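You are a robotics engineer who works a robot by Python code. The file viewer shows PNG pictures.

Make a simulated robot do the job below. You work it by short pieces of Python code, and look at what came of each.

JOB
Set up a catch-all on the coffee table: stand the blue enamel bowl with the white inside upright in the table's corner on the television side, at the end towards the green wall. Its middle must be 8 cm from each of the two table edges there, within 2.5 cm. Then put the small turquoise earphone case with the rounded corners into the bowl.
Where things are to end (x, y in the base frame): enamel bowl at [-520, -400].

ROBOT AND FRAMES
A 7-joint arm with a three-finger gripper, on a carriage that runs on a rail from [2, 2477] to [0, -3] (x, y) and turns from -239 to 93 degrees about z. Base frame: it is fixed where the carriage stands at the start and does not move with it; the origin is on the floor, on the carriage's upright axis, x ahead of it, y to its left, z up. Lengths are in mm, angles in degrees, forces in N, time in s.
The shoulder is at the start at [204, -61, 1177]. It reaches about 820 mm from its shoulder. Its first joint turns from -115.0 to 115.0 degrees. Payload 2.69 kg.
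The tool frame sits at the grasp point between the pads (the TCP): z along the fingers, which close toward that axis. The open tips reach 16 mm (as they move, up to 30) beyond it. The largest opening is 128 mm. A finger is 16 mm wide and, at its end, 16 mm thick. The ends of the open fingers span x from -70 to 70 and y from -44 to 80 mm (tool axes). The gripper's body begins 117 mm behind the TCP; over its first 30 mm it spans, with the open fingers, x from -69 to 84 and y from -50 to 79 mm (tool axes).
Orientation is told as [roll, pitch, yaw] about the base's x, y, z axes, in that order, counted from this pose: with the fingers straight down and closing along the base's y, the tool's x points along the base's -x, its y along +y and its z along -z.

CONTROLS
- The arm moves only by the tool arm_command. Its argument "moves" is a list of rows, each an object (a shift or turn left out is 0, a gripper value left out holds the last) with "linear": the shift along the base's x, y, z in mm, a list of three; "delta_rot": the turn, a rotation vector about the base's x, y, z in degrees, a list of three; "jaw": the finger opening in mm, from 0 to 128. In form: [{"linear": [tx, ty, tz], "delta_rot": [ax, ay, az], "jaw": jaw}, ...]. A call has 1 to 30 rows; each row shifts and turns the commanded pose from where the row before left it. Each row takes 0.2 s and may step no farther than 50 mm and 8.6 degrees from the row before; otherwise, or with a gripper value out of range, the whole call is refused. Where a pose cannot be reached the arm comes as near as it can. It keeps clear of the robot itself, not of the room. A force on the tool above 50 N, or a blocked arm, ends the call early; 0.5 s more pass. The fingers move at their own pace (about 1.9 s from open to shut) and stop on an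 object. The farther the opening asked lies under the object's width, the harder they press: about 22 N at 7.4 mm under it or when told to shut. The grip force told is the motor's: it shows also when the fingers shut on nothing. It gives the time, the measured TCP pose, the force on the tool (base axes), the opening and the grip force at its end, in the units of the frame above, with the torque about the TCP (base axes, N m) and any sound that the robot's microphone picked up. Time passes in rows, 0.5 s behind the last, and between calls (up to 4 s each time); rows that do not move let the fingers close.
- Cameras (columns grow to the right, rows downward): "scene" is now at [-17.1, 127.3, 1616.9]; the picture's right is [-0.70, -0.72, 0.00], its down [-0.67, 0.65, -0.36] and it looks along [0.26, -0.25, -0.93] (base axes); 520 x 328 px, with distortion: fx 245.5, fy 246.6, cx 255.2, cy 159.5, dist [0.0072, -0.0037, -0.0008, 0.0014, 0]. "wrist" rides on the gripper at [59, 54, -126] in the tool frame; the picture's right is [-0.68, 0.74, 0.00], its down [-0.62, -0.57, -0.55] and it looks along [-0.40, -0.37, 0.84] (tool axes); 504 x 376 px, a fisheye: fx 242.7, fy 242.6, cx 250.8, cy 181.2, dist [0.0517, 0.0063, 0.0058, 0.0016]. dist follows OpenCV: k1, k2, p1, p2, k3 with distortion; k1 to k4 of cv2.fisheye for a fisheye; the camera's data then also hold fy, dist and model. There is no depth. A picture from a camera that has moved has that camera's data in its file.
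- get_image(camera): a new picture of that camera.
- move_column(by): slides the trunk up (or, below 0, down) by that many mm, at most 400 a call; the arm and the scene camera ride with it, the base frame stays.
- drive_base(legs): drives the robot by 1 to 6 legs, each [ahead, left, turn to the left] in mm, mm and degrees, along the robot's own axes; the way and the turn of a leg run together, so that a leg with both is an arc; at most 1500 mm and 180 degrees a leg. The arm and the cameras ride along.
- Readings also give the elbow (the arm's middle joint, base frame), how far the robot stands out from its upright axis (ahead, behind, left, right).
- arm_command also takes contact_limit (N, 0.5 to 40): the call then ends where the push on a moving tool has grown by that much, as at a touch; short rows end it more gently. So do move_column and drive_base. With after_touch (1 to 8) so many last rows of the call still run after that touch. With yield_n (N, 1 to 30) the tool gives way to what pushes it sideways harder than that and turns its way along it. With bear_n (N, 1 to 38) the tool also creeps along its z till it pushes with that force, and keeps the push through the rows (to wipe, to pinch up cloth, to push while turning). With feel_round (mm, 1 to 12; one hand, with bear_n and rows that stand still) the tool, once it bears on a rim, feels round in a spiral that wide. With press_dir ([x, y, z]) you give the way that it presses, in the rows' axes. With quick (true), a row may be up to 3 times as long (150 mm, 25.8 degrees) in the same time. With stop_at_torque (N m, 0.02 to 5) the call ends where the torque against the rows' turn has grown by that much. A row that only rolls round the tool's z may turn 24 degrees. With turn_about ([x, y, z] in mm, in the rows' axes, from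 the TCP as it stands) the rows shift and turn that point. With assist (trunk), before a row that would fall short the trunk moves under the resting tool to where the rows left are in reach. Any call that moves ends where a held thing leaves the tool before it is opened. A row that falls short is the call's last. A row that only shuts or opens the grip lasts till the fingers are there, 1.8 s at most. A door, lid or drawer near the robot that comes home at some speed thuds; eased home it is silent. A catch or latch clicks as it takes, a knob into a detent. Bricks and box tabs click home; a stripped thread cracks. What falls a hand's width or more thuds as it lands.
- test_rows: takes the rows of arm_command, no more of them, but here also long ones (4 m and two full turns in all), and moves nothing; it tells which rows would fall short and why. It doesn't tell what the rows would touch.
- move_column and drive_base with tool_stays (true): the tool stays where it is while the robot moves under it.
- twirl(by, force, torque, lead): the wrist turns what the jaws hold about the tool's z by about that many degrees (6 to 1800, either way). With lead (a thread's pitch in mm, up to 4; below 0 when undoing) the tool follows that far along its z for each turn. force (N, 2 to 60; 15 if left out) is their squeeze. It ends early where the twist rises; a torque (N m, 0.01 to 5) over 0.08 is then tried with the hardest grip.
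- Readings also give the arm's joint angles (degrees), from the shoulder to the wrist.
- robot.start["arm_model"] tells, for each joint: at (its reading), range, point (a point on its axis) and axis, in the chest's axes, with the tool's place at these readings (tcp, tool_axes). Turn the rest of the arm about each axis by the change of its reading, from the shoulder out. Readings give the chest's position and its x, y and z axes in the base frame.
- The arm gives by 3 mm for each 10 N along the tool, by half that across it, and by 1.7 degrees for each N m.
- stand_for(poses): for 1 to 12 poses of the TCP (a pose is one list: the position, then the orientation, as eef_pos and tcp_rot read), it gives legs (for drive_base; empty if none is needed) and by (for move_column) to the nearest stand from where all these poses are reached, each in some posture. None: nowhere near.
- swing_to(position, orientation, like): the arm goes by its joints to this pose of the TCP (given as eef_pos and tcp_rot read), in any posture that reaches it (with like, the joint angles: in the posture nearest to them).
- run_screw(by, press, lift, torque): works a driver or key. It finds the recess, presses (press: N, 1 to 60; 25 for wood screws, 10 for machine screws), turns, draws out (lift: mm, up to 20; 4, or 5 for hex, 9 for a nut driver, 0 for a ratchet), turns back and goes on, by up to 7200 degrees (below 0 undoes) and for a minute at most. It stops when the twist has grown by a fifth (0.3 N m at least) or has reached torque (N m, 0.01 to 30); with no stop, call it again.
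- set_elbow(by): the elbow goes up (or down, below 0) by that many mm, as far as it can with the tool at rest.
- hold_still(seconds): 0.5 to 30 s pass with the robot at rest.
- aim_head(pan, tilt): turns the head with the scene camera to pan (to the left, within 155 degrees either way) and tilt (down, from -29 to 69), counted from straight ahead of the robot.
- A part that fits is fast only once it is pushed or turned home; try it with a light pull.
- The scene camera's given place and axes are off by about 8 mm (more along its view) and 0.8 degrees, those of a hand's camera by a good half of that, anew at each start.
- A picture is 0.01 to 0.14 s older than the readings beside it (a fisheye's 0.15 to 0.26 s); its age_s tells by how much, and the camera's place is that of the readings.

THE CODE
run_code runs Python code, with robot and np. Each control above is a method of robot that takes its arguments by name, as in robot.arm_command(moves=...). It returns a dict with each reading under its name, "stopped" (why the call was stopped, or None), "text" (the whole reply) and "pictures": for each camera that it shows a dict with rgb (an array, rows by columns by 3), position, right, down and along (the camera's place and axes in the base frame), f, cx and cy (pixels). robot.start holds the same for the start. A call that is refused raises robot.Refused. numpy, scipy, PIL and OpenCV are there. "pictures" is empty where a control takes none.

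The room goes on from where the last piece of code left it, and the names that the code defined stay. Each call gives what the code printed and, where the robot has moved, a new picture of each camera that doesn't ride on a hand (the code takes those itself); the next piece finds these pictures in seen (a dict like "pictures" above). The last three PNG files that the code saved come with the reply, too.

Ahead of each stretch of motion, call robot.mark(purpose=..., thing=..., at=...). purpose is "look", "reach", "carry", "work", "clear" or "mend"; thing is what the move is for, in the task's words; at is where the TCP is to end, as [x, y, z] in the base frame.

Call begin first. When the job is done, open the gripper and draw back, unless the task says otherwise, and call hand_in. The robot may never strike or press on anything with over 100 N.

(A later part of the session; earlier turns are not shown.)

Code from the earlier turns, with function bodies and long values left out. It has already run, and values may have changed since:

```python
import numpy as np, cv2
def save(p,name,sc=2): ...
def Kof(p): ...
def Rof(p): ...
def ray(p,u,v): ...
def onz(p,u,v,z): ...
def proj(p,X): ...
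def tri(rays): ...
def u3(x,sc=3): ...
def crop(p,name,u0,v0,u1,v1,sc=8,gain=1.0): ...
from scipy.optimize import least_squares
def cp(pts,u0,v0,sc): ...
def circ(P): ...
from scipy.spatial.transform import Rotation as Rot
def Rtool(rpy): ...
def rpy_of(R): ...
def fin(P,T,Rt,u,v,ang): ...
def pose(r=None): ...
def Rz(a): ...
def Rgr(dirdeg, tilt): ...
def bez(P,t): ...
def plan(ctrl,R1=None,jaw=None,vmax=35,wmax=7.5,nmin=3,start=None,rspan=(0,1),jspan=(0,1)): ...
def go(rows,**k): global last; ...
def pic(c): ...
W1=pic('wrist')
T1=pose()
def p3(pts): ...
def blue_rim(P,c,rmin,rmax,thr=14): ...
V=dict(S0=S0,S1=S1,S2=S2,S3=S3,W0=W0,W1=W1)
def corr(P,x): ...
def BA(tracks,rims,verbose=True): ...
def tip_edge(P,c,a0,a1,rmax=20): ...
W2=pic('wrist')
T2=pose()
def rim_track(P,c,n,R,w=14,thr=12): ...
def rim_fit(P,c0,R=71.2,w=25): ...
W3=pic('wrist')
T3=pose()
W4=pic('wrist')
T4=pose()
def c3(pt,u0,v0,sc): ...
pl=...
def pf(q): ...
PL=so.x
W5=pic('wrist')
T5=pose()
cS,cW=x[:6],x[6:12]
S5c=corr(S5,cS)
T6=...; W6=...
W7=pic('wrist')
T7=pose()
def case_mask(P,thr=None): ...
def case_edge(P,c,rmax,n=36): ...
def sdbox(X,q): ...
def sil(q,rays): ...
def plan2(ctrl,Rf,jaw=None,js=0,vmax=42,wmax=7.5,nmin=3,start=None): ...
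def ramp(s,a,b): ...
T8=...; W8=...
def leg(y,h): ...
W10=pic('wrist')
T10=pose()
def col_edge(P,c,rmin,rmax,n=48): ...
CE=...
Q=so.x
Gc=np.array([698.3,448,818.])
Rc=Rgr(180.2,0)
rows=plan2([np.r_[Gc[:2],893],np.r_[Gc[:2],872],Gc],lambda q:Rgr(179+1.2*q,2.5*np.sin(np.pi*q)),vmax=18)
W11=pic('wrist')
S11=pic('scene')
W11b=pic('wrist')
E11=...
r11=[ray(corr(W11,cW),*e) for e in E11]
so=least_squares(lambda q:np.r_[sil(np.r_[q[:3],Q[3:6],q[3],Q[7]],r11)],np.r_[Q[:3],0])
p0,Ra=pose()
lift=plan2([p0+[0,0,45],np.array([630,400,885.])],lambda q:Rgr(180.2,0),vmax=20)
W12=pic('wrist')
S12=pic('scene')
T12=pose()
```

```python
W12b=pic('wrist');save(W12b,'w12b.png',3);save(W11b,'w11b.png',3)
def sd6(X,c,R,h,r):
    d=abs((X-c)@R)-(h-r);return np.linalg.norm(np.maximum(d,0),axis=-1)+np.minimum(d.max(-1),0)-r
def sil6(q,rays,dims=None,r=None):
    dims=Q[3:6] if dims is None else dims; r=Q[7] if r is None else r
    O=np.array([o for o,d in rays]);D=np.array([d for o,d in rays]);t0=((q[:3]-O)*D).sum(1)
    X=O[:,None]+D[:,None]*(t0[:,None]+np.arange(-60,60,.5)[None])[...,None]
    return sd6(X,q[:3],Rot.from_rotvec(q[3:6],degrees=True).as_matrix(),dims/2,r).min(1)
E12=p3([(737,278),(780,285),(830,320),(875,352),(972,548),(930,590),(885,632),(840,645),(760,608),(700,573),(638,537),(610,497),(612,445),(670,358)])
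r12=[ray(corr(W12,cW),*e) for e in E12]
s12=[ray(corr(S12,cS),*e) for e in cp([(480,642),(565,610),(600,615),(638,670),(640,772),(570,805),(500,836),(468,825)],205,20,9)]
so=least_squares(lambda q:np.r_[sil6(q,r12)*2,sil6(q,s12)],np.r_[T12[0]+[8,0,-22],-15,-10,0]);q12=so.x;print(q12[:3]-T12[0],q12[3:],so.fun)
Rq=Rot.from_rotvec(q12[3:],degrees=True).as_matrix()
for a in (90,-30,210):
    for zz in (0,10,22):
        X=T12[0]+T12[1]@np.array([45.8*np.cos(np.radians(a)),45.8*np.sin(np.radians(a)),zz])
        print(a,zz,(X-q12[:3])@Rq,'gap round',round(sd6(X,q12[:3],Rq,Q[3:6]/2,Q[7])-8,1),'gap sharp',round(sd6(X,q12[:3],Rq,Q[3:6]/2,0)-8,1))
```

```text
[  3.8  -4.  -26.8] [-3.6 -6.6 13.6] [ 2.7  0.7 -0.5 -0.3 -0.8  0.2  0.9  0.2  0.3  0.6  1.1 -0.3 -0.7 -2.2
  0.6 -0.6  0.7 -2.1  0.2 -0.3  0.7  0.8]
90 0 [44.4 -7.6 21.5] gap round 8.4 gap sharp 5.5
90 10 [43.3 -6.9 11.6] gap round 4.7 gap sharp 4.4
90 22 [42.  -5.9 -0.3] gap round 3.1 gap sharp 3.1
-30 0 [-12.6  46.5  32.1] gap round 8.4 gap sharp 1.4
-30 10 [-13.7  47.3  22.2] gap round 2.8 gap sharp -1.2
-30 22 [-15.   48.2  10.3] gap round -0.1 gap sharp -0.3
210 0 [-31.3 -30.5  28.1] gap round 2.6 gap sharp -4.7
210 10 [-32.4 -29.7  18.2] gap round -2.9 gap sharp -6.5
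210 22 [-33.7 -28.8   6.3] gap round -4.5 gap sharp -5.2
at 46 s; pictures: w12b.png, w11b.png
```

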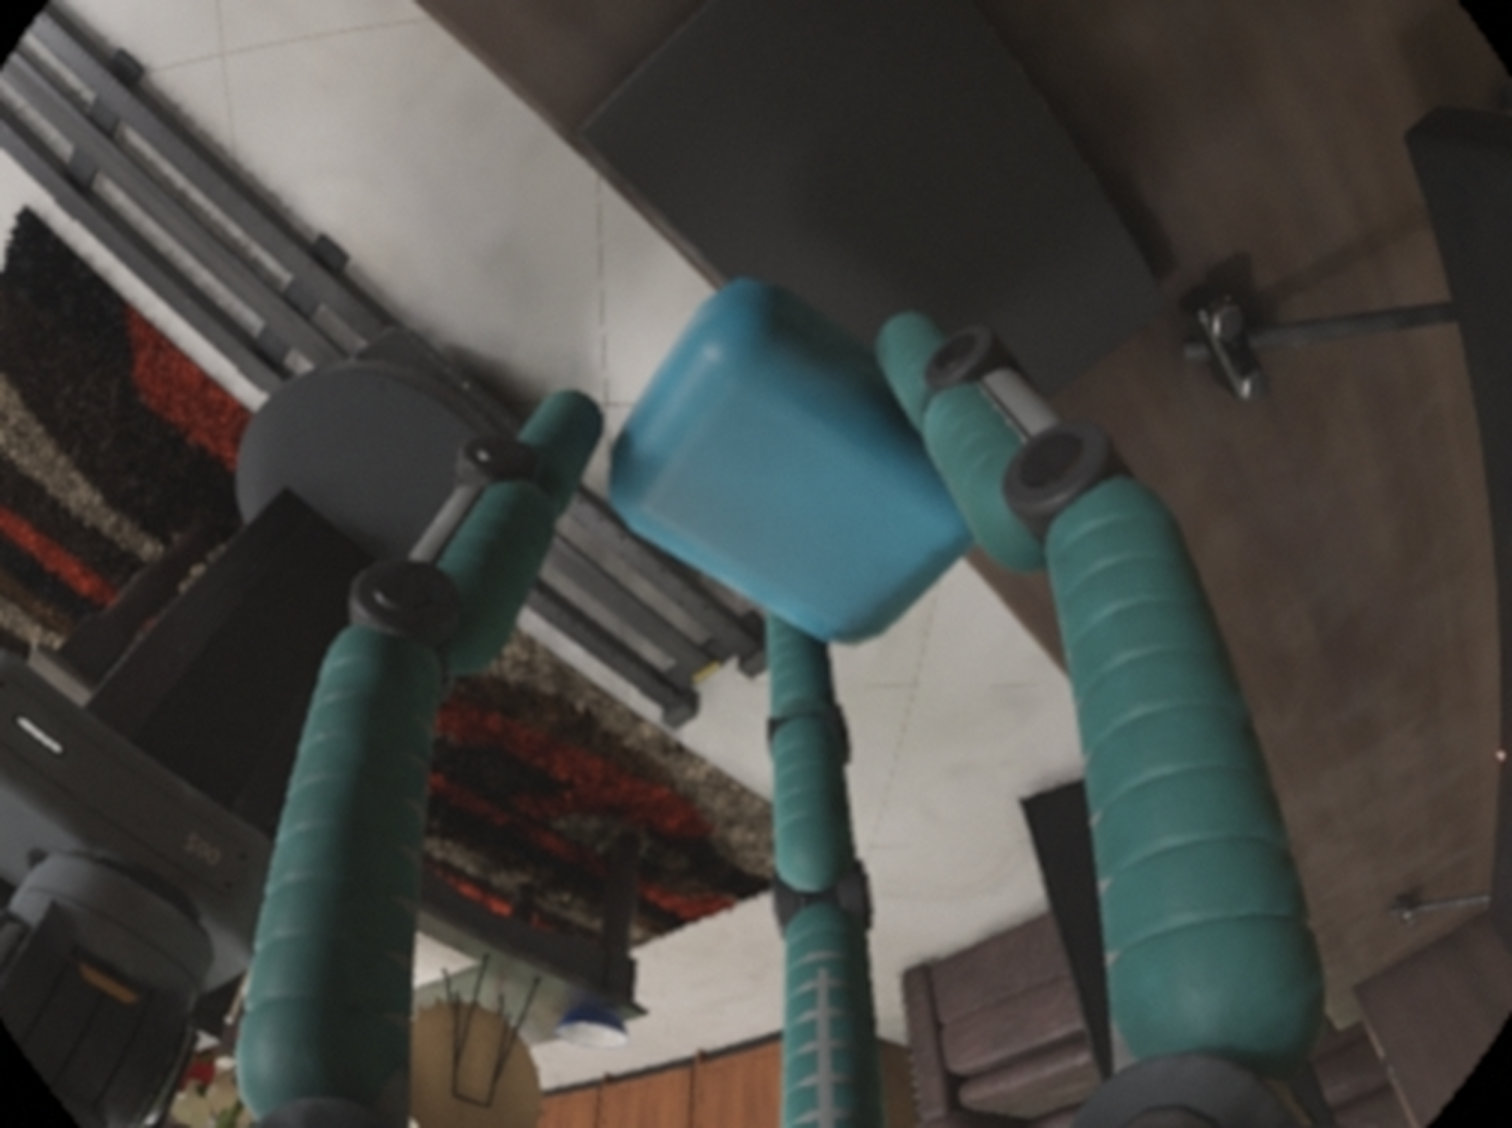

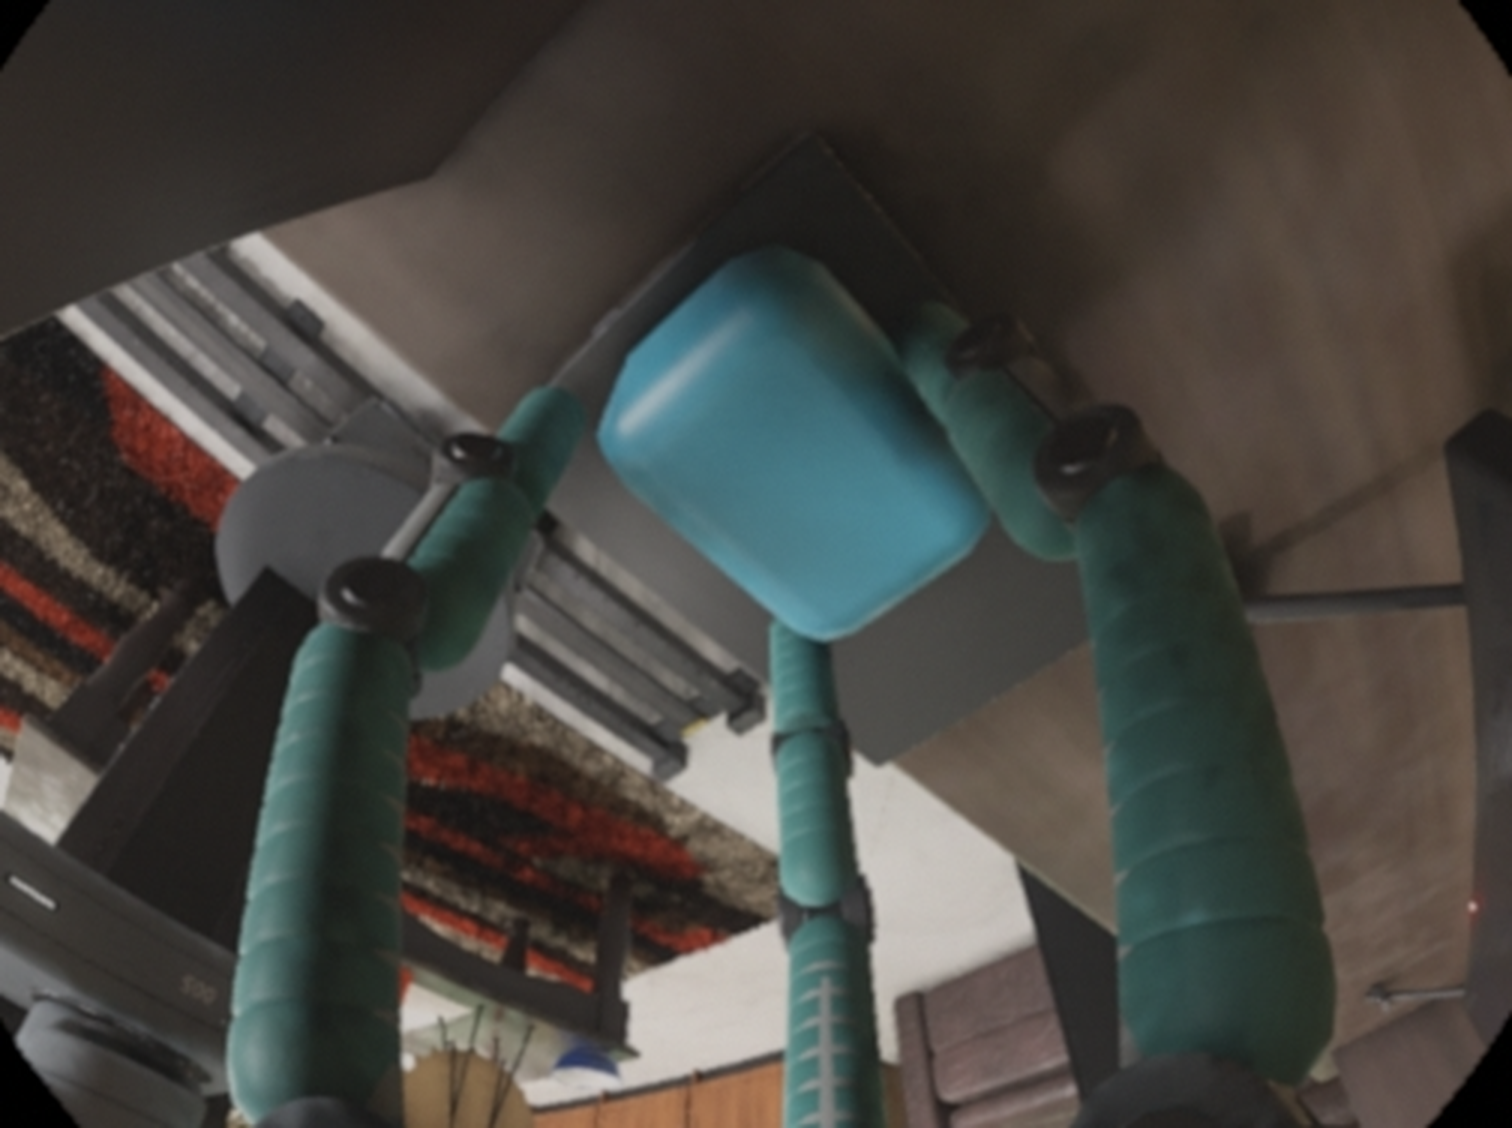

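```python
W12c=pic('wrist')
def msk(P):
    a=P['rgb'].astype(float)[70:230,180:350];return np.clip(((a[...,2]-a[...,1])/(a.sum(2)+1)-0.015)/0.02,0,1)*((a[...,2]-a[...,0])>15)
for P in (W12,W12b,W12c):
    m=msk(P);yy,xx=np.mgrid[:m.shape[0],:m.shape[1]];print(round(m.sum()),round((m*xx).sum()/m.sum(),2),round((m*yy).sum()/m.sum(),2))
from scipy.spatial import ConvexHull
import itertools
dirs=np.array([d for d in itertools.product((0,1),repeat=3) if any(d)],float);dirs/=np.linalg.norm(dirs,axis=1)[:,None]
def verts(dims,r): return np.array([np.array(sg)*((dims/2-r)+r*d) for sg in itertools.product((-1,1),repeat=3) for d in dirs])
def silh(Vw,rays):
    o=rays[0][0];c=Vw.mean(0);ax=c-o;L=np.linalg.norm(ax);ax/=L;e1=np.cross(ax,[0,1,0]);e1/=np.linalg.norm(e1);e2=np.cross(ax,e1);B=np.c_[e1,e2]
    U=((Vw-o)@B)/((Vw-o)@ax)[:,None]*L;D=np.array([d for _,d in rays]);Pq=(D@B)/(D@ax)[:,None]*L
    eq=ConvexHull(U).equations;return (Pq@eq[:,:2].T+eq[:,2]).max(1)
R10={k:[ray(corr(V[k],cS if k[0]=='S' else cW),*e) for e in E] for k,E in CE.items()}
def f(x):
    v=verts(x[:3],x[3]);out=[]
    A=v@Rz(x[7]).T+x[4:7]
    for k,rr in R10.items(): out.append(silh(A,rr)*(.4 if k[0]=='S' else 1.5))
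    out.append(silh(v@Rz(x[10]).T+np.r_[x[8:10],x[6]],r11)*3)
    C=v@Rot.from_rotvec(x[14:17],degrees=True).as_matrix().T+x[11:14]
    out+= [silh(C,s12)*.7,silh(C,r12)*3];return np.concatenate(out)
for init in ([-3,-6,13],[-15,-15,8]):
    so=least_squares(f,np.r_[Q[3:6],16,Q[:3],0,709,449,0,q12[:3],init],loss='soft_l1');X_=so.x
    print(round(so.cost,1),'dims',X_[:4],'pos',X_[4:8],X_[8:11],'held',X_[11:14]-T12[0],X_[14:],so.fun[-14:]/3)
    Rq=Rot.from_rotvec(X_[14:],degrees=True).as_matrix()
    for a in (90,-30,210):
        for zz in (5,24):
            X=T12[0]+T12[1]@np.array([45.8*np.cos(np.radians(a)),45.8*np.sin(np.radians(a)),zz])
            print(a,zz,(X-X_[11:14])@Rq,round(sd6(X,X_[11:14],Rq,X_[:3]/2,X_[3])-8,1),round(sd6(X,X_[11:14],Rq,X_[:3]/2,0)-8,1))
```

```text
7967 80.52 87.74
7933 80.49 87.59
7918 80.54 87.67
45.4 dims [61.3 80.9 48.9 14.4] pos [706.1 448.2 794.8   0.1] [708.6 448.9   0. ] held [  4.1  -4.2 -27.4] [-3.1 -5.4 14.6] [ 0.4  0.9 -0.  -0.2 -0.3  0.  -0.1  0.1  0.3  0.2  0.1 -0.7 -0.  -1.1]
90 5 [43.2 -7.6 18. ] 5.7 4.6
90 24 [41.5 -6.3 -0.8] 2.8 2.8
-30 5 [-13.1  47.6  27. ] 5.0 -0.5
-30 24 [-14.8  48.9   8.1] 0.4 0.4
210 5 [-33.  -29.2  23.5] -0.7 -5.7
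210 24 [-34.7 -27.9   4.6] -3.9 -4.0
45.5 dims [61.3 81.  48.9 14.4] pos [706.1 448.2 794.9   0.1] [708.6 448.8  -0.6] held [  4.   -4.2 -27.4] [-3.3 -6.3 14.6] [ 0.5  0.9  0.  -0.1 -0.4  0.   0.   0.   0.3  0.1  0.1 -0.7 -0.1 -1.1]
90 5 [43.5 -7.7 17.4] 5.8 4.9
90 24 [41.5 -6.3 -1.5] 2.9 2.9
-30 5 [-12.6  47.5  27.4] 5.2 -0.4
-30 24 [-14.6  48.8   8.6] 0.4 0.4
210 5 [-32.6 -29.2  23.8] -0.8 -6.1
210 24 [-34.6 -27.8   5. ] -4.0 -4.1
at 46 s; pictures: none, as the robot has not moved
```

```python
DIM=X_[:3];RB=X_[3]
ct=T12[1].T@(X_[11:14]-T12[0]);Rct=T12[1].T@Rot.from_rotvec(X_[14:],degrees=True).as_matrix();print(ct)
robot.mark(purpose='carry',thing='turquoise earphone case',at=[-532,-406,518])
last=robot.drive_base(legs=[leg(3,-122)]);print(last['text'])
W13=pic('wrist');S13=pic('scene');T13=pose();save(W13,'w13.png',3);save(S13,'s13.png',3)
```

```text
[-4.3  4.1 27.4]
time: 51.6
eef_pos: [-367.4, -513.9, 887.2]
tcp_rot: [-0.1, 0.0, 149.8]
wrist_force: [0.7, 0.5, -0.8]
ft_torque: [0.02, 0.04, 0.02]
opening: 75.6
gripper_force: 21.8
joint angles: [0.6, 5.3, 31.8, 68.4, -29.0, 95.8, 53.8]
elbow: [-224.6, -322.7, 1170.7]
trunk travel left (down, up): [-564.0, 426.0]
robot x, y, heading: [1.3, 3.5, -121.3]
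stands out: [708.0, 2355.0, 229.0, 1506.0]
chest position: [0.7, 0.8, 947.1]
chest axes: [[-0.5227, -0.8525, 0.0003], [0.8525, -0.5227, -0.0004], [0.0005, 0.0, 1.0]]
head pan, tilt: [-15.1, 52.1]
cut short: leg 1
at 52 s; pictures: scene, w13.png, s13.png
```

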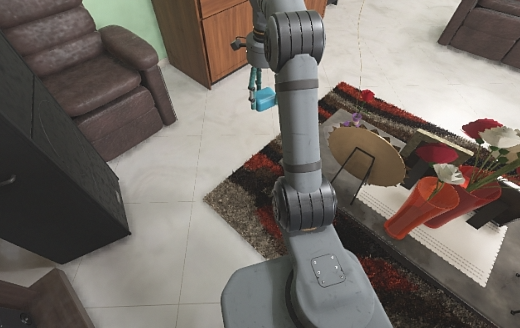

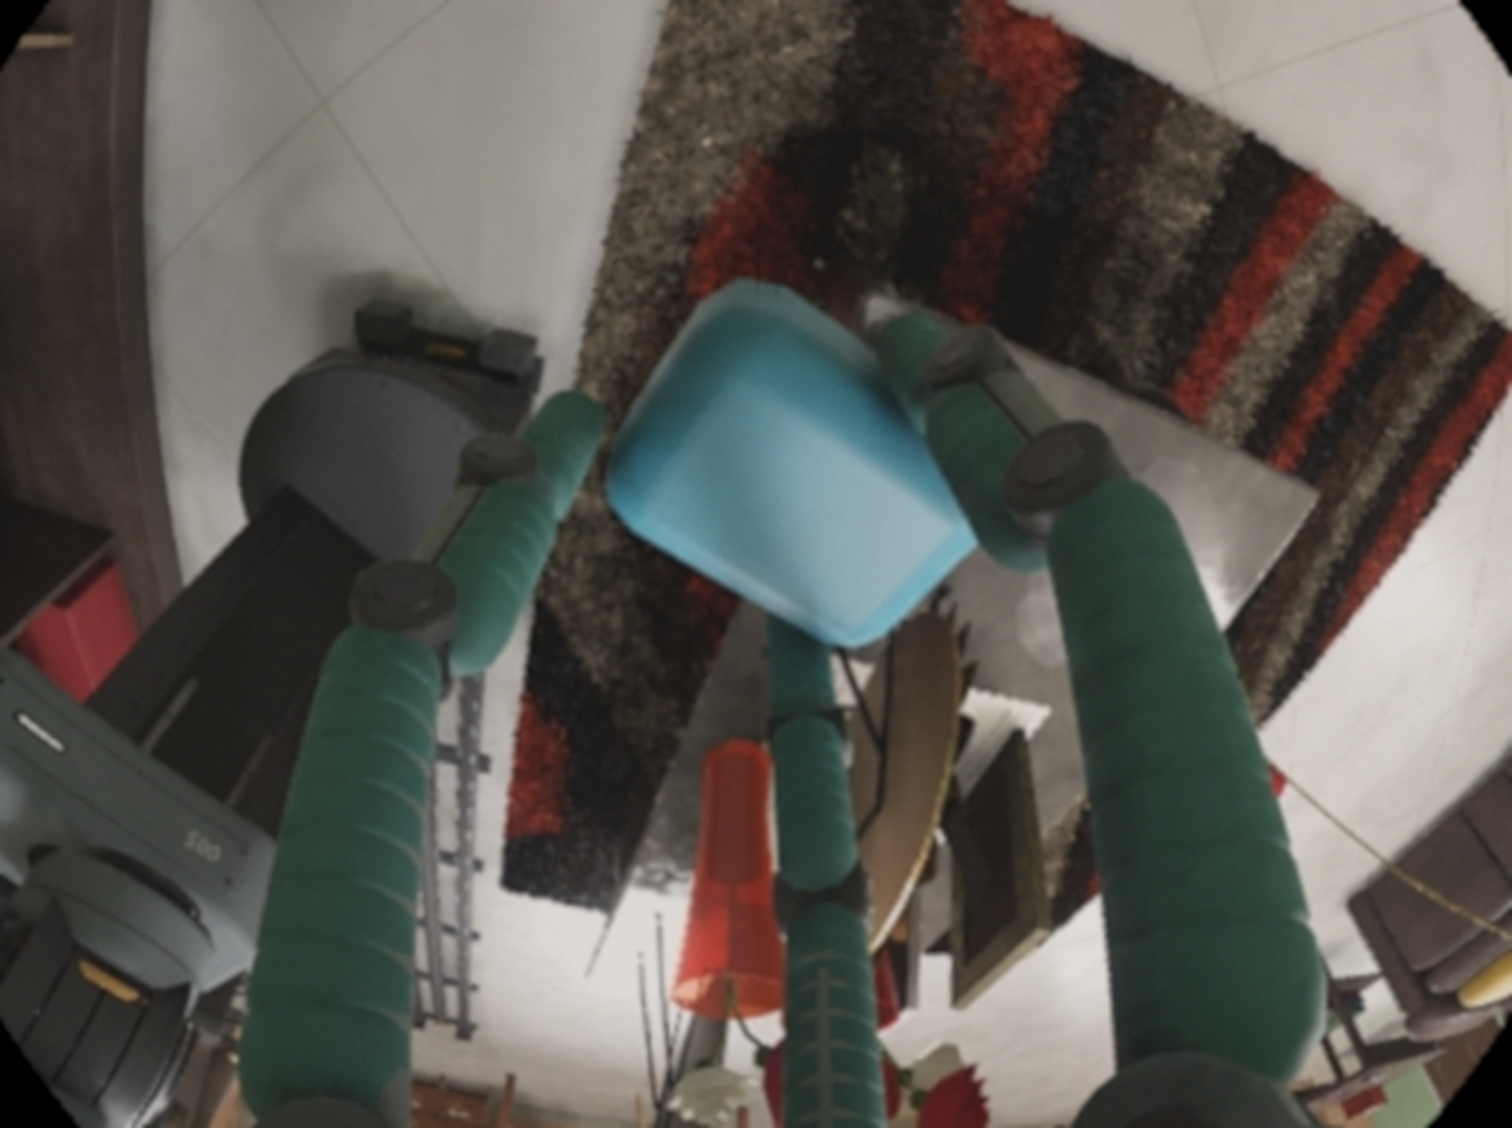

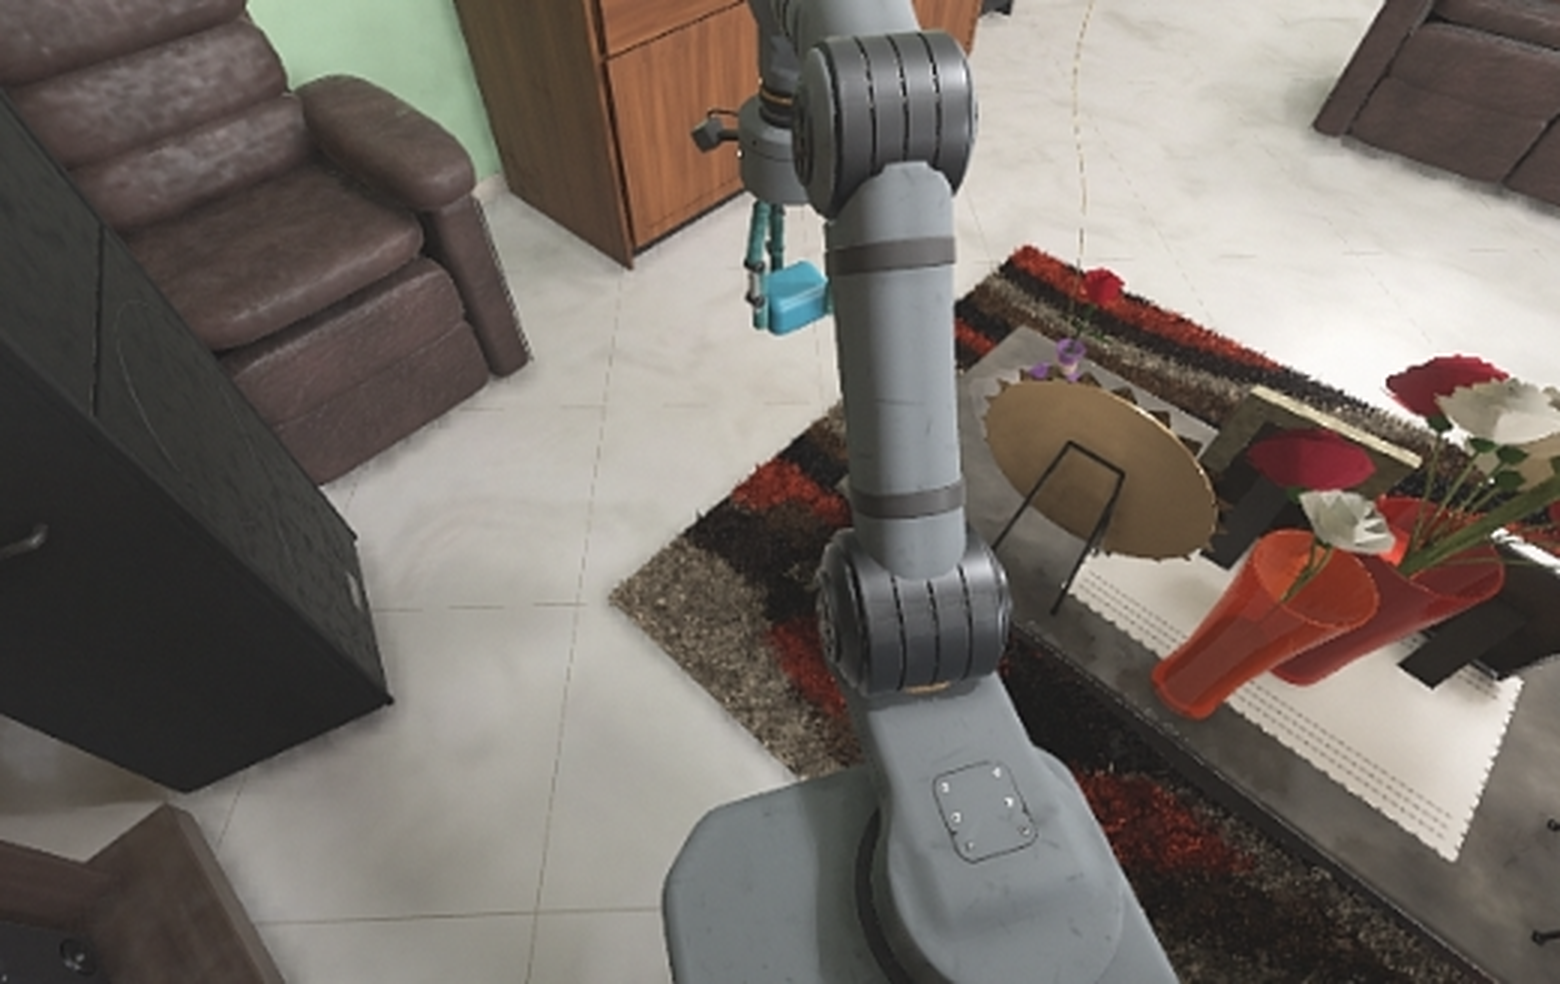

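```python
V.update(W6=W6,W7=W7,W8=W8,W13=W13,S13=S13,W12=W12)
pl['S5']=cp([(440,400),(470,310),(550,262),(660,255),(800,285),(950,375),(1080,500),(1140,640),(1100,750),(950,800),(800,772),(620,660),(500,535)],285,100,9)
pl['W6']=p3([(1500,706),(1420,678),(1350,672),(1290,684),(1245,722),(1220,800),(1227,870)])
pl['W7']=p3([(1500,742),(1400,724),(1330,731),(1275,765),(1250,850),(1260,940)])
pl['W8']=cp([(300,558),(340,600),(352,700),(335,820),(310,890),(215,660)],240,100,5)
pl['W13']=p3([(925,612),(952,640),(961,700),(945,810),(912,895),(875,945),(865,690)])
def pf(q):
    n=np.array([1,q[3],q[4]]);n/=np.linalg.norm(n);e1=np.cross(n,[0,0,1]);e1/=np.linalg.norm(e1);e2=np.cross(e1,n)
    t=np.radians(np.arange(0,360,3));C=q[:3]+q[5]*(np.cos(t)[:,None]*e1+np.sin(t)[:,None]*e2)
    return np.concatenate([silh(C,[ray(corr(V[k],cS if k[0]=='S' else cW),*e) for e in E]) for k,E in pl.items()])
so=least_squares(pf,PL,x_scale=[1,1,1,.01,.01,1]);PL=so.x;print(np.round(PL,2).tolist(),so.fun.std())
n=np.array([1,PL[3],PL[4]]);n/=np.linalg.norm(n);e1=np.cross(n,[0,0,1]);e1/=np.linalg.norm(e1);e2=np.cross(e1,n)
# teeth
for nm,ob in {'a':[('W6',(1315,617)),('W7',(1367,662))],'b':[('W8',(925,627)),('W13',(955,603))],'c':[('W8',(941,648)),('W13',(970,626))],'d':[('W8',(944,688)),('W13',(977,663))]}.items():
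    for k,(a,b) in ob:
        o,d=ray(corr(V[k],cW),u3(a),u3(b));out=[]
        for dd in (8,12,16):
            X=o+d*((PL[:3]-n*dd-o)@n)/(d@n);out.append(round(np.linalg.norm(X-PL[:3]+n*dd)))
        print(nm,k,out)
for a,b in cp([(445,297),(485,255),(555,220),(752,228),(880,278),(1000,358)],285,100,9):
    o,d=ray(S5c,a,b);X=o+d*((PL[:3]-n*10-o)@n)/(d@n);print(X,round(np.linalg.norm(X-PL[:3])))
```

```text
[-560.31, -185.84, 665.58, -0.0, -0.15, 144.3] 1.5475841783666917
a W6 [157, 157, 156]
a W7 [157, 156, 155]
b W8 [153, 153, 155]
b W13 [154, 154, 155]
c W8 [154, 149, 146]
c W13 [152, 148, 145]
d W8 [149, 142, 135]
d W13 [151, 145, 139]
[-568.1 -345.3  681.5] 160
[-562.5 -333.4  719.6] 157
[-556.4 -310.   760.1] 156
[-549.  -240.   809.6] 154
[-547.6 -193.6  818.7] 154
[-548.5 -147.2  812.7] 153
at 52 s; pictures: none, as the robot has not moved
```

```python
tt=np.radians(np.arange(0,360,4))
plate=np.concatenate([PL[:3]+rr*(np.cos(tt)[:,None]*e1+np.sin(tt)[:,None]*e2)-n*dd for rr,dd in ((PL[5],0),(PL[5]*.7,0),(159,10))]+[np.linspace([-498,-244,457],[-554,-222,699],20)])
def clear(p,R,op):
    Y=(plate-p)@R;rr=np.hypot(Y[:,0],Y[:,1])
    d=[np.hypot(np.maximum(rr-50,0),np.maximum(Y[:,2]+117,0)).min(),(np.linalg.norm(Y-[62,57,-135],axis=1)-25).min(),(np.linalg.norm(Y-[0,0,-280],axis=1)-90).min()]
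    for a in np.radians([90,-30,210]):
        c=(op/2+12)*np.array([np.cos(a),np.sin(a)]);d.append((np.hypot(np.linalg.norm(Y[:,:2]-c,axis=1),np.maximum(np.maximum(Y[:,2]-22,-90-Y[:,2]),0))-13).min())
    return min(d)
Rd=Rgr(28,0);BC=np.array([-534,-405.7])
off=(Rd@np.array([-4.3,5.5,0]))[:2];H=np.r_[BC-.65*off,582.]
p0,Ra=pose()
rows=plan([np.array([-490,-445,740.]),H+[0,0,60],H],Rd,vmax=36)
p,R=p0.copy(),Ra.copy();cl=[]
for q in rows+[{'linear':[0,0,-14],'delta_rot':[0,0,0]}]*5:
    p=p+q['linear'];R=Rot.from_rotvec(q['delta_rot'],degrees=True).as_matrix()@R;cl.append(round(clear(p,R,76)))
t=robot.test_rows(moves=rows+[{'linear':[0,0,-72]}])['text'];print(H,cl,t)
if 'every row' in t and min(cl)>15:
    robot.mark(purpose='carry',thing='turquoise earphone case',at=[H[0],H[1],518])
    go(rows)
    W14=pic('wrist');S14=pic('scene');T14=pose();save(W14,'w14.png',3);save(S14,'s14.png',3)
```

```text
[-529.5 -406.5  582. ] [232, 218, 194, 166, 140, 115, 93, 74, 58, 44, 33, 28, 25, 24, 23, 23, 23, 16, 9] every row is in reach
at 52 s; pictures: scene
```

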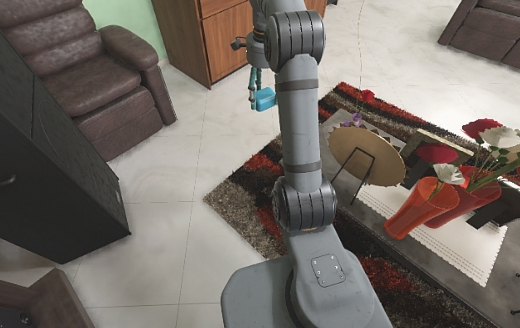

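```python
Rd=Rot.from_euler('x',4,degrees=True).as_matrix()@Rgr(28,0)
print('tool z',np.round(Rd[:,2],3).tolist())
H=np.r_[BC-(Rd@np.array([-4.3*.65,5.5*.65,27]))[:2],582.]
rows=plan([np.array([-490,-445,740.]),H+[0,0,60],H],Rd,vmax=36)
p,R=p0.copy(),Ra.copy();cl=[]
for q in rows+[{'linear':[0,0,-14],'delta_rot':[0,0,0]}]*5:
    p=p+q['linear'];R=Rot.from_rotvec(q['delta_rot'],degrees=True).as_matrix()@R;cl.append(round(clear(p,R,76)))
t=robot.test_rows(moves=rows+[{'linear':[0,0,-72]}])['text'];print(H,cl,t)
if 'every row' in t and min(cl)>15:
    robot.mark(purpose='carry',thing='turquoise earphone case',at=[H[0],H[1],518])
    go(rows)
    W14=pic('wrist');S14=pic('scene');T14=pose();save(W14,'w14.png',3);save(S14,'s14.png',3)
```

```text
tool z [0.0, 0.07, -0.998]
[-529.5 -408.4  582. ] [232, 218, 194, 166, 140, 115, 93, 74, 58, 46, 36, 32, 32, 33, 32, 32, 33, 34, 27] every row is in reach
time: 54.7
eef_pos: [-527.6, -406.9, 581.9]
tcp_rot: [-2.0, -3.4, 117.9]
wrist_force: [0.1, -0.6, 0.0]
ft_torque: [0.02, -0.01, -0.03]
opening: 75.6
gripper_force: 22.1
joint angles: [7.9, 17.9, 72.2, 63.1, -19.0, 54.8, 83.5]
elbow: [-368.3, -324.7, 1000.7]
joints allow a turn about the tool's z of: [100.0, -260.0]
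trunk travel left (down, up): [-564.0, 426.0]
robot x, y, heading: [1.3, 3.5, -121.3]
stands out: [734.0, 2355.0, 229.0, 1506.0]
chest position: [0.3, 0.7, 947.1]
chest axes: [[-0.5227, -0.8525, 0.0], [0.8525, -0.5227, -0.0001], [0.0001, 0.0, 1.0]]
head pan, tilt: [-15.1, 52.1]
at 55 s; pictures: scene, w14.png, s14.png
```

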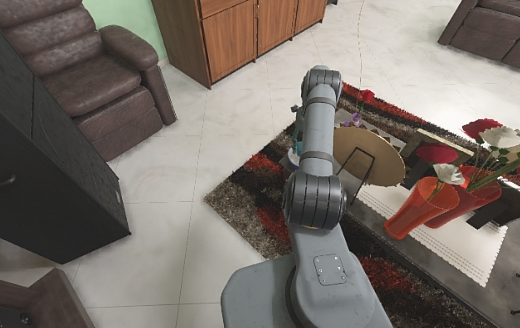

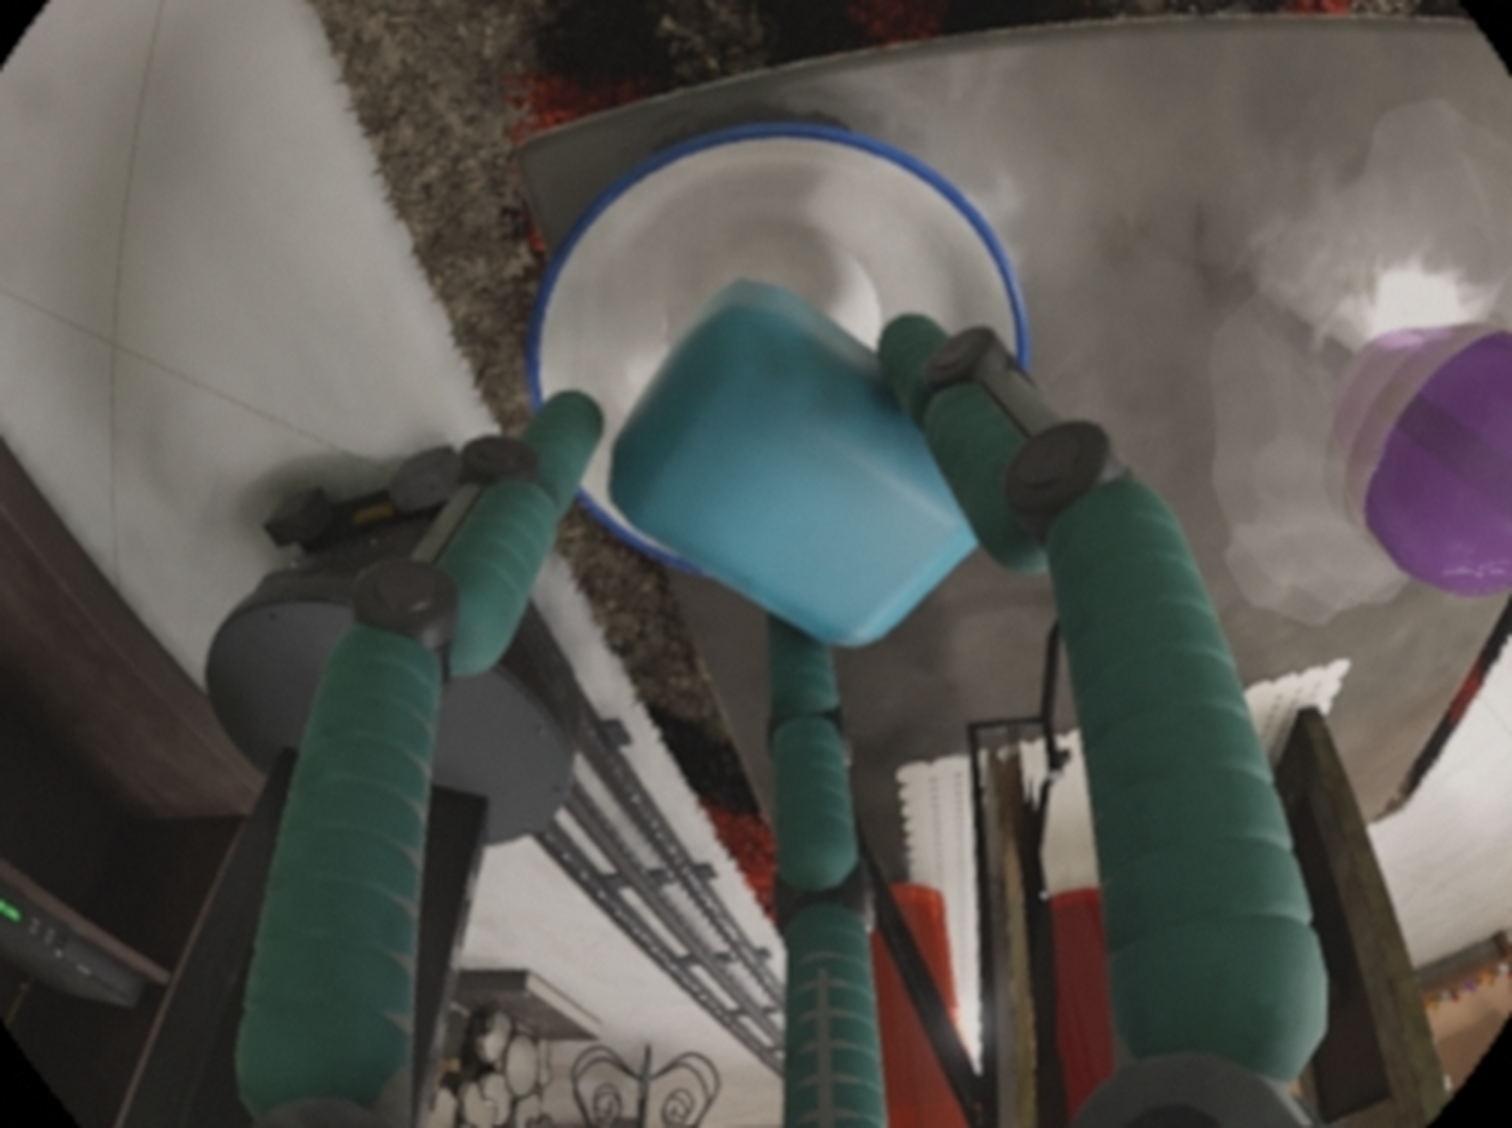

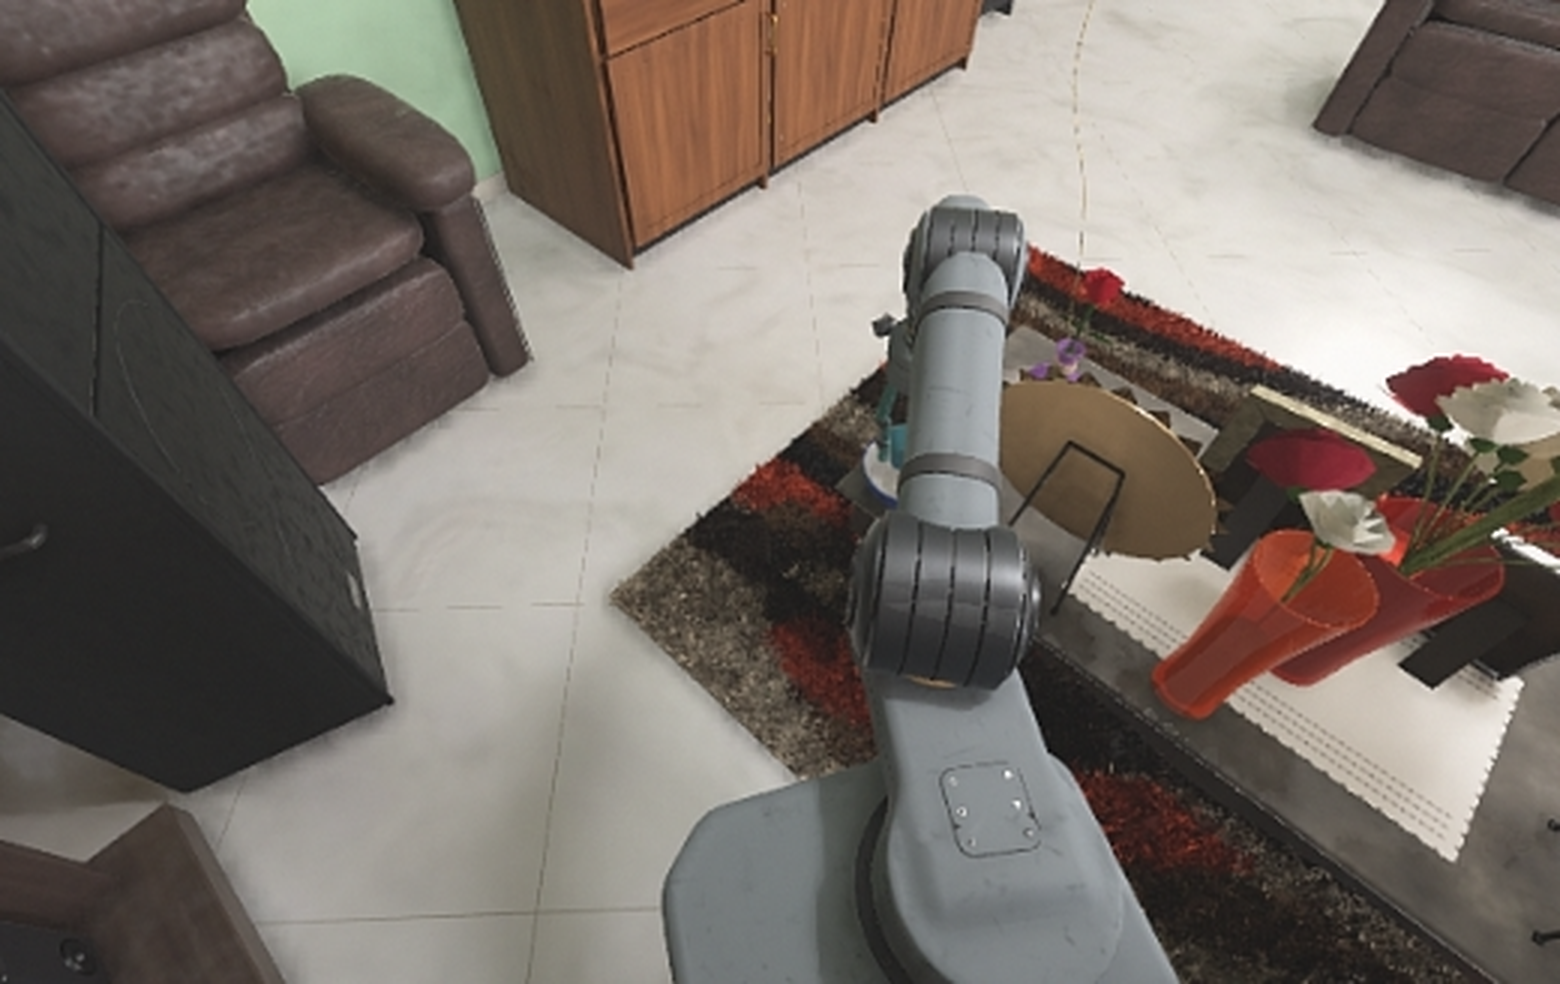

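```python
W14c=corr(W14,cW);b14,_=rim_fit(W14c,[-534,-406,512],w=12)
# where the picture's own pose puts the TCP (readings bear noise)
camt=np.mean([Tq[1].T@(Wq['position']-Tq[0]) for Wq,Tq in ((W1,T1),(W2,T2),(W3,T3),(W4,T4),(W5,T5),(W6,T6),(W7,T7),(W8,T8),(W10,T10),(W12,T12),(W14,T14))],0);print(camt,T14[1].T@(W14['position']-T14[0]))
print('corner',onz(W14c,u3(512),u3(142),457),'case',T14[0]+T14[1]@ct)
aim=T14[0]+T14[1]@np.array([-4.3*.75,4.1*.75,27]);dxy=b14[:2]-aim[:2];print(dxy)
if np.linalg.norm(dxy)<8:
    robot.mark(purpose='carry',thing='turquoise earphone case',at=[float(T14[0][0]+dxy[0]),float(T14[0][1]+dxy[1]),520])
    rows=[{'linear':[float(dxy[0]/3),float(dxy[1]/3),-4.5]}]*3+[{'linear':[0,0,-5]}]*7+[{'linear':[0,0,-2.5]}]*9
    go(rows,contact_limit=3)
    W15=pic('wrist');S15=pic('scene');T15=pose();save(W15,'w15.png',3);crop(S15,'cs15.png',265,100,355,190,9,1.3)
    b15,_=rim_fit(corr(W15,cW),b14[:3],w=12)
```

```text
rim [-533.7 -405.3  511.5] lean x,y deg [ 2.  -2.1] n 54 rms 1.64
[  59.5   54.7 -126.7] [  59.3   56.1 -125.7]
corner [-469.3 -491.3  457. ] case [-533.2 -403.2  554.7]
[-1.9 -1.7]
time: 57.8
eef_pos: [-532.0, -408.3, 531.1]
tcp_rot: [-1.8, -3.3, 118.0]
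wrist_force: [0.5, 0.7, 0.2]
ft_torque: [-0.02, -0.02, -0.03]
opening: 75.6
gripper_force: 21.7
joint angles: [9.5, 15.8, 81.4, 55.1, -18.6, 53.5, 84.4]
elbow: [-378.9, -324.6, 951.4]
joints allow a turn about the tool's z of: [100.0, -260.0]
trunk travel left (down, up): [-564.0, 426.0]
robot x, y, heading: [1.3, 3.5, -121.3]
stands out: [737.0, 2355.0, 228.0, 1506.0]
chest position: [0.3, 0.7, 947.0]
chest axes: [[-0.5227, -0.8525, 0.0], [0.8525, -0.5227, 0.0], [0.0, 0.0, 1.0]]
head pan, tilt: [-15.1, 52.1]
stopped in row 13: the force on the tool changed by as much as was asked; the commanded pose now lies on the row's line, as far along as the tool got
rim [-533.4 -404.4  512. ] lean x,y deg [-0.1  0. ] n 51 rms 0.15
at 58 s; pictures: scene, w15.png, cs15.png
```

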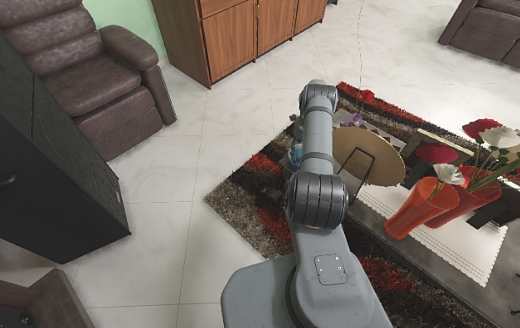

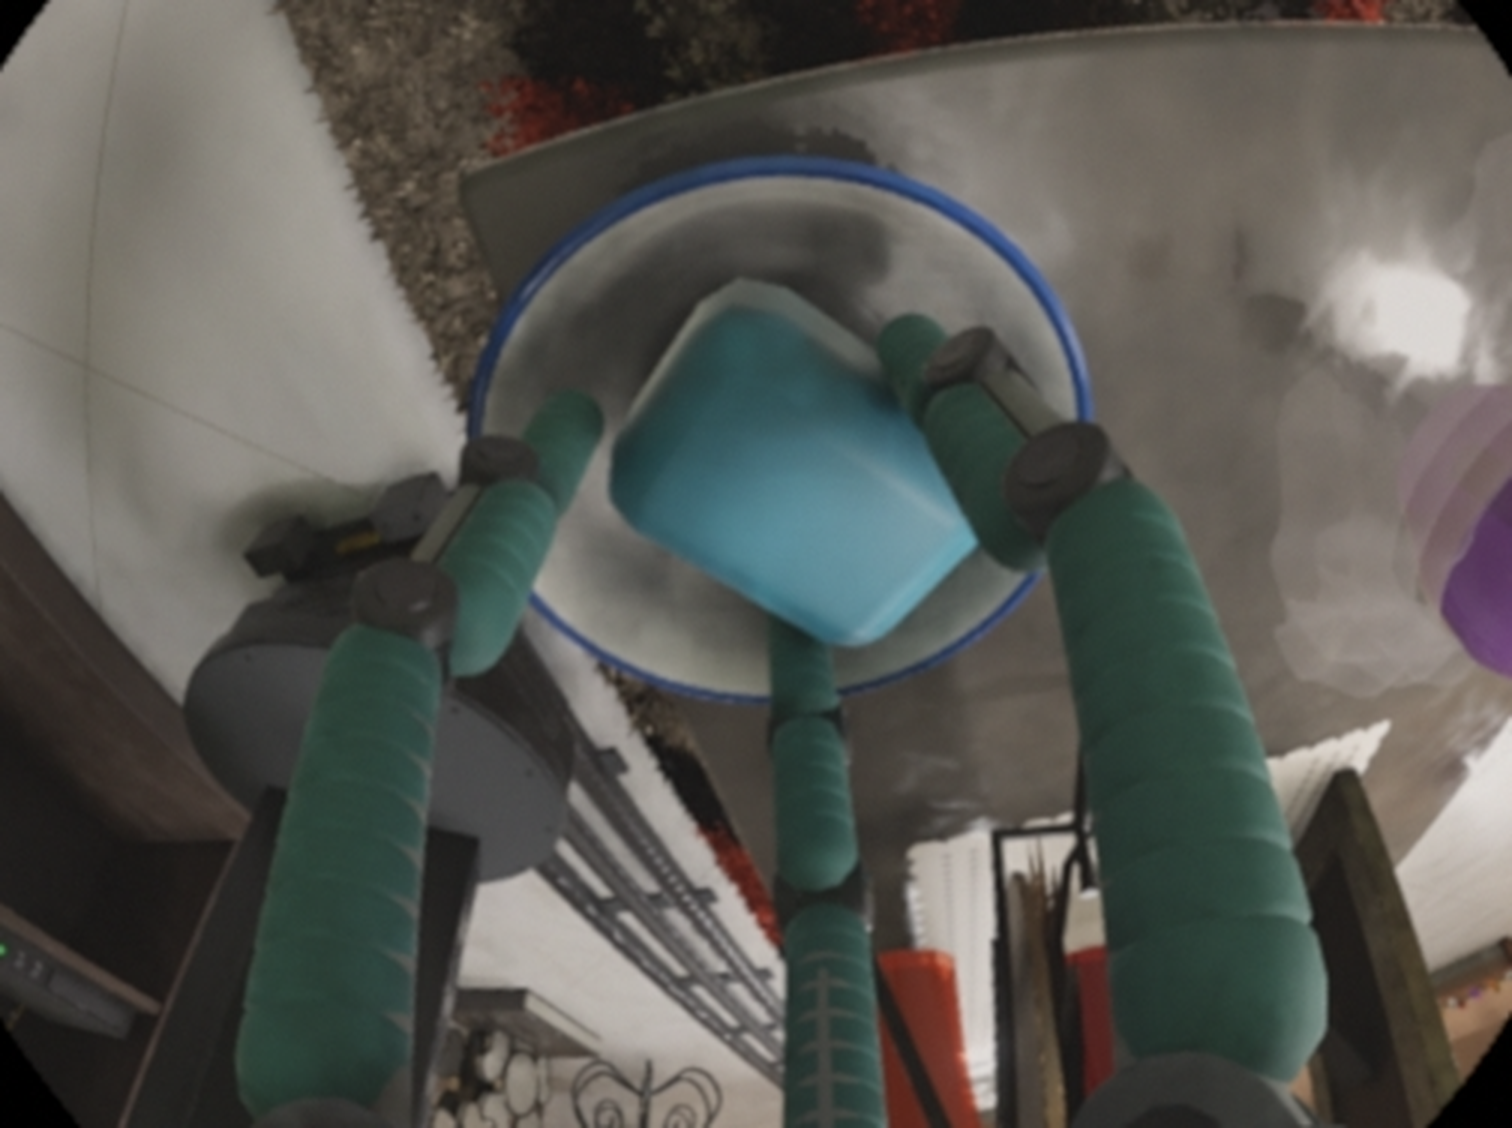

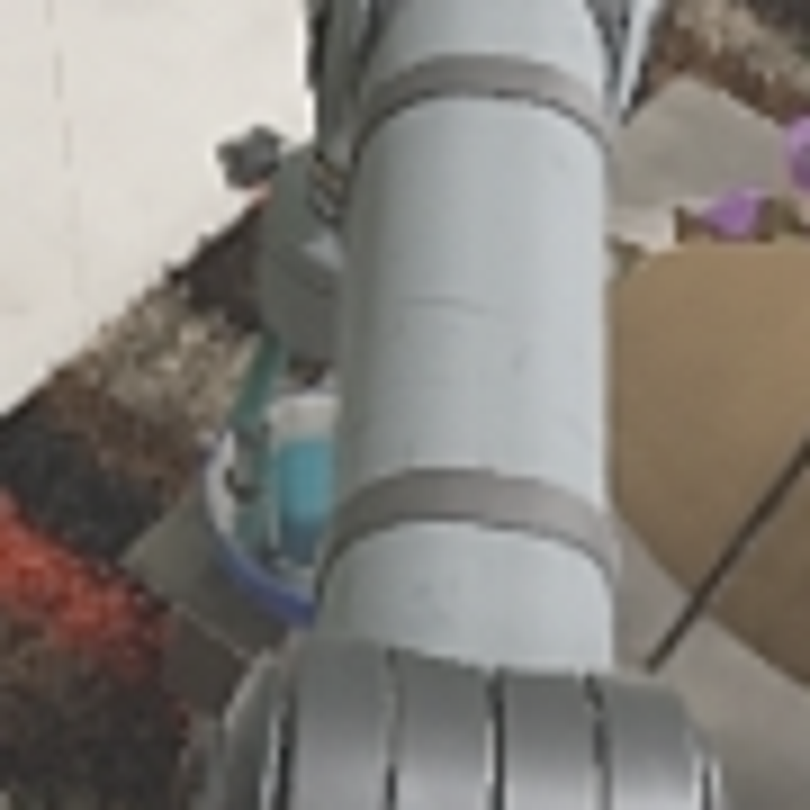

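```python
p0,Ra=pose();End=np.array([-455,-460,690.])
rows=[{'jaw':90},{'linear':[0,0,0]}]+plan([p0+[0,-2,80],p0+[5,-8,120],End],Rgr(32,0),vmax=26)
for q in rows[-4:]: q['jaw']=110
t=robot.test_rows(moves=rows)['text'];print(t,p0+np.cumsum([q['linear'] for q in rows[1:]],0))
if 'every row' in t:
    robot.mark(purpose='clear',thing='turquoise earphone case',at=list(End))
    go(rows)
    W16=pic('wrist');S16=pic('scene');T16=pose();save(W16,'w16.png',3);save(S16,'s16.png',3)
```

```text
every row is in reach [[-532.  -408.3  531.1]
 [-532.  -408.5  536.9]
 [-531.8 -409.1  554.3]
 [-530.5 -410.7  579.7]
 [-527.  -413.8  604.8]
 [-519.4 -419.3  628.5]
 [-507.1 -427.5  649.1]
 [-491.  -437.8  665.9]
 [-472.7 -449.2  679.6]
 [-459.5 -457.3  687.5]
 [-455.  -460.   690. ]]
time: 61.1
eef_pos: [-455.2, -461.8, 689.3]
tcp_rot: [-0.2, -0.1, 122.3]
wrist_force: [-0.7, -0.7, 0.8]
ft_torque: [0.0, 0.01, -0.02]
opening: 109.8
gripper_force: 0.0
joint angles: [-0.7, 20.1, 51.0, 81.4, -15.0, 55.8, 82.0]
elbow: [-302.9, -337.7, 1098.6]
joints allow a turn about the tool's z of: [100.0, -260.0]
trunk travel left (down, up): [-564.0, 426.0]
robot x, y, heading: [1.3, 3.5, -121.3]
stands out: [731.0, 2355.0, 229.0, 1506.0]
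chest position: [0.4, 0.6, 947.1]
chest axes: [[-0.5227, -0.8525, 0.0], [0.8525, -0.5227, -0.0001], [0.0001, -0.0001, 1.0]]
head pan, tilt: [-15.1, 52.1]
at 61 s; pictures: scene, w16.png, s16.png
```

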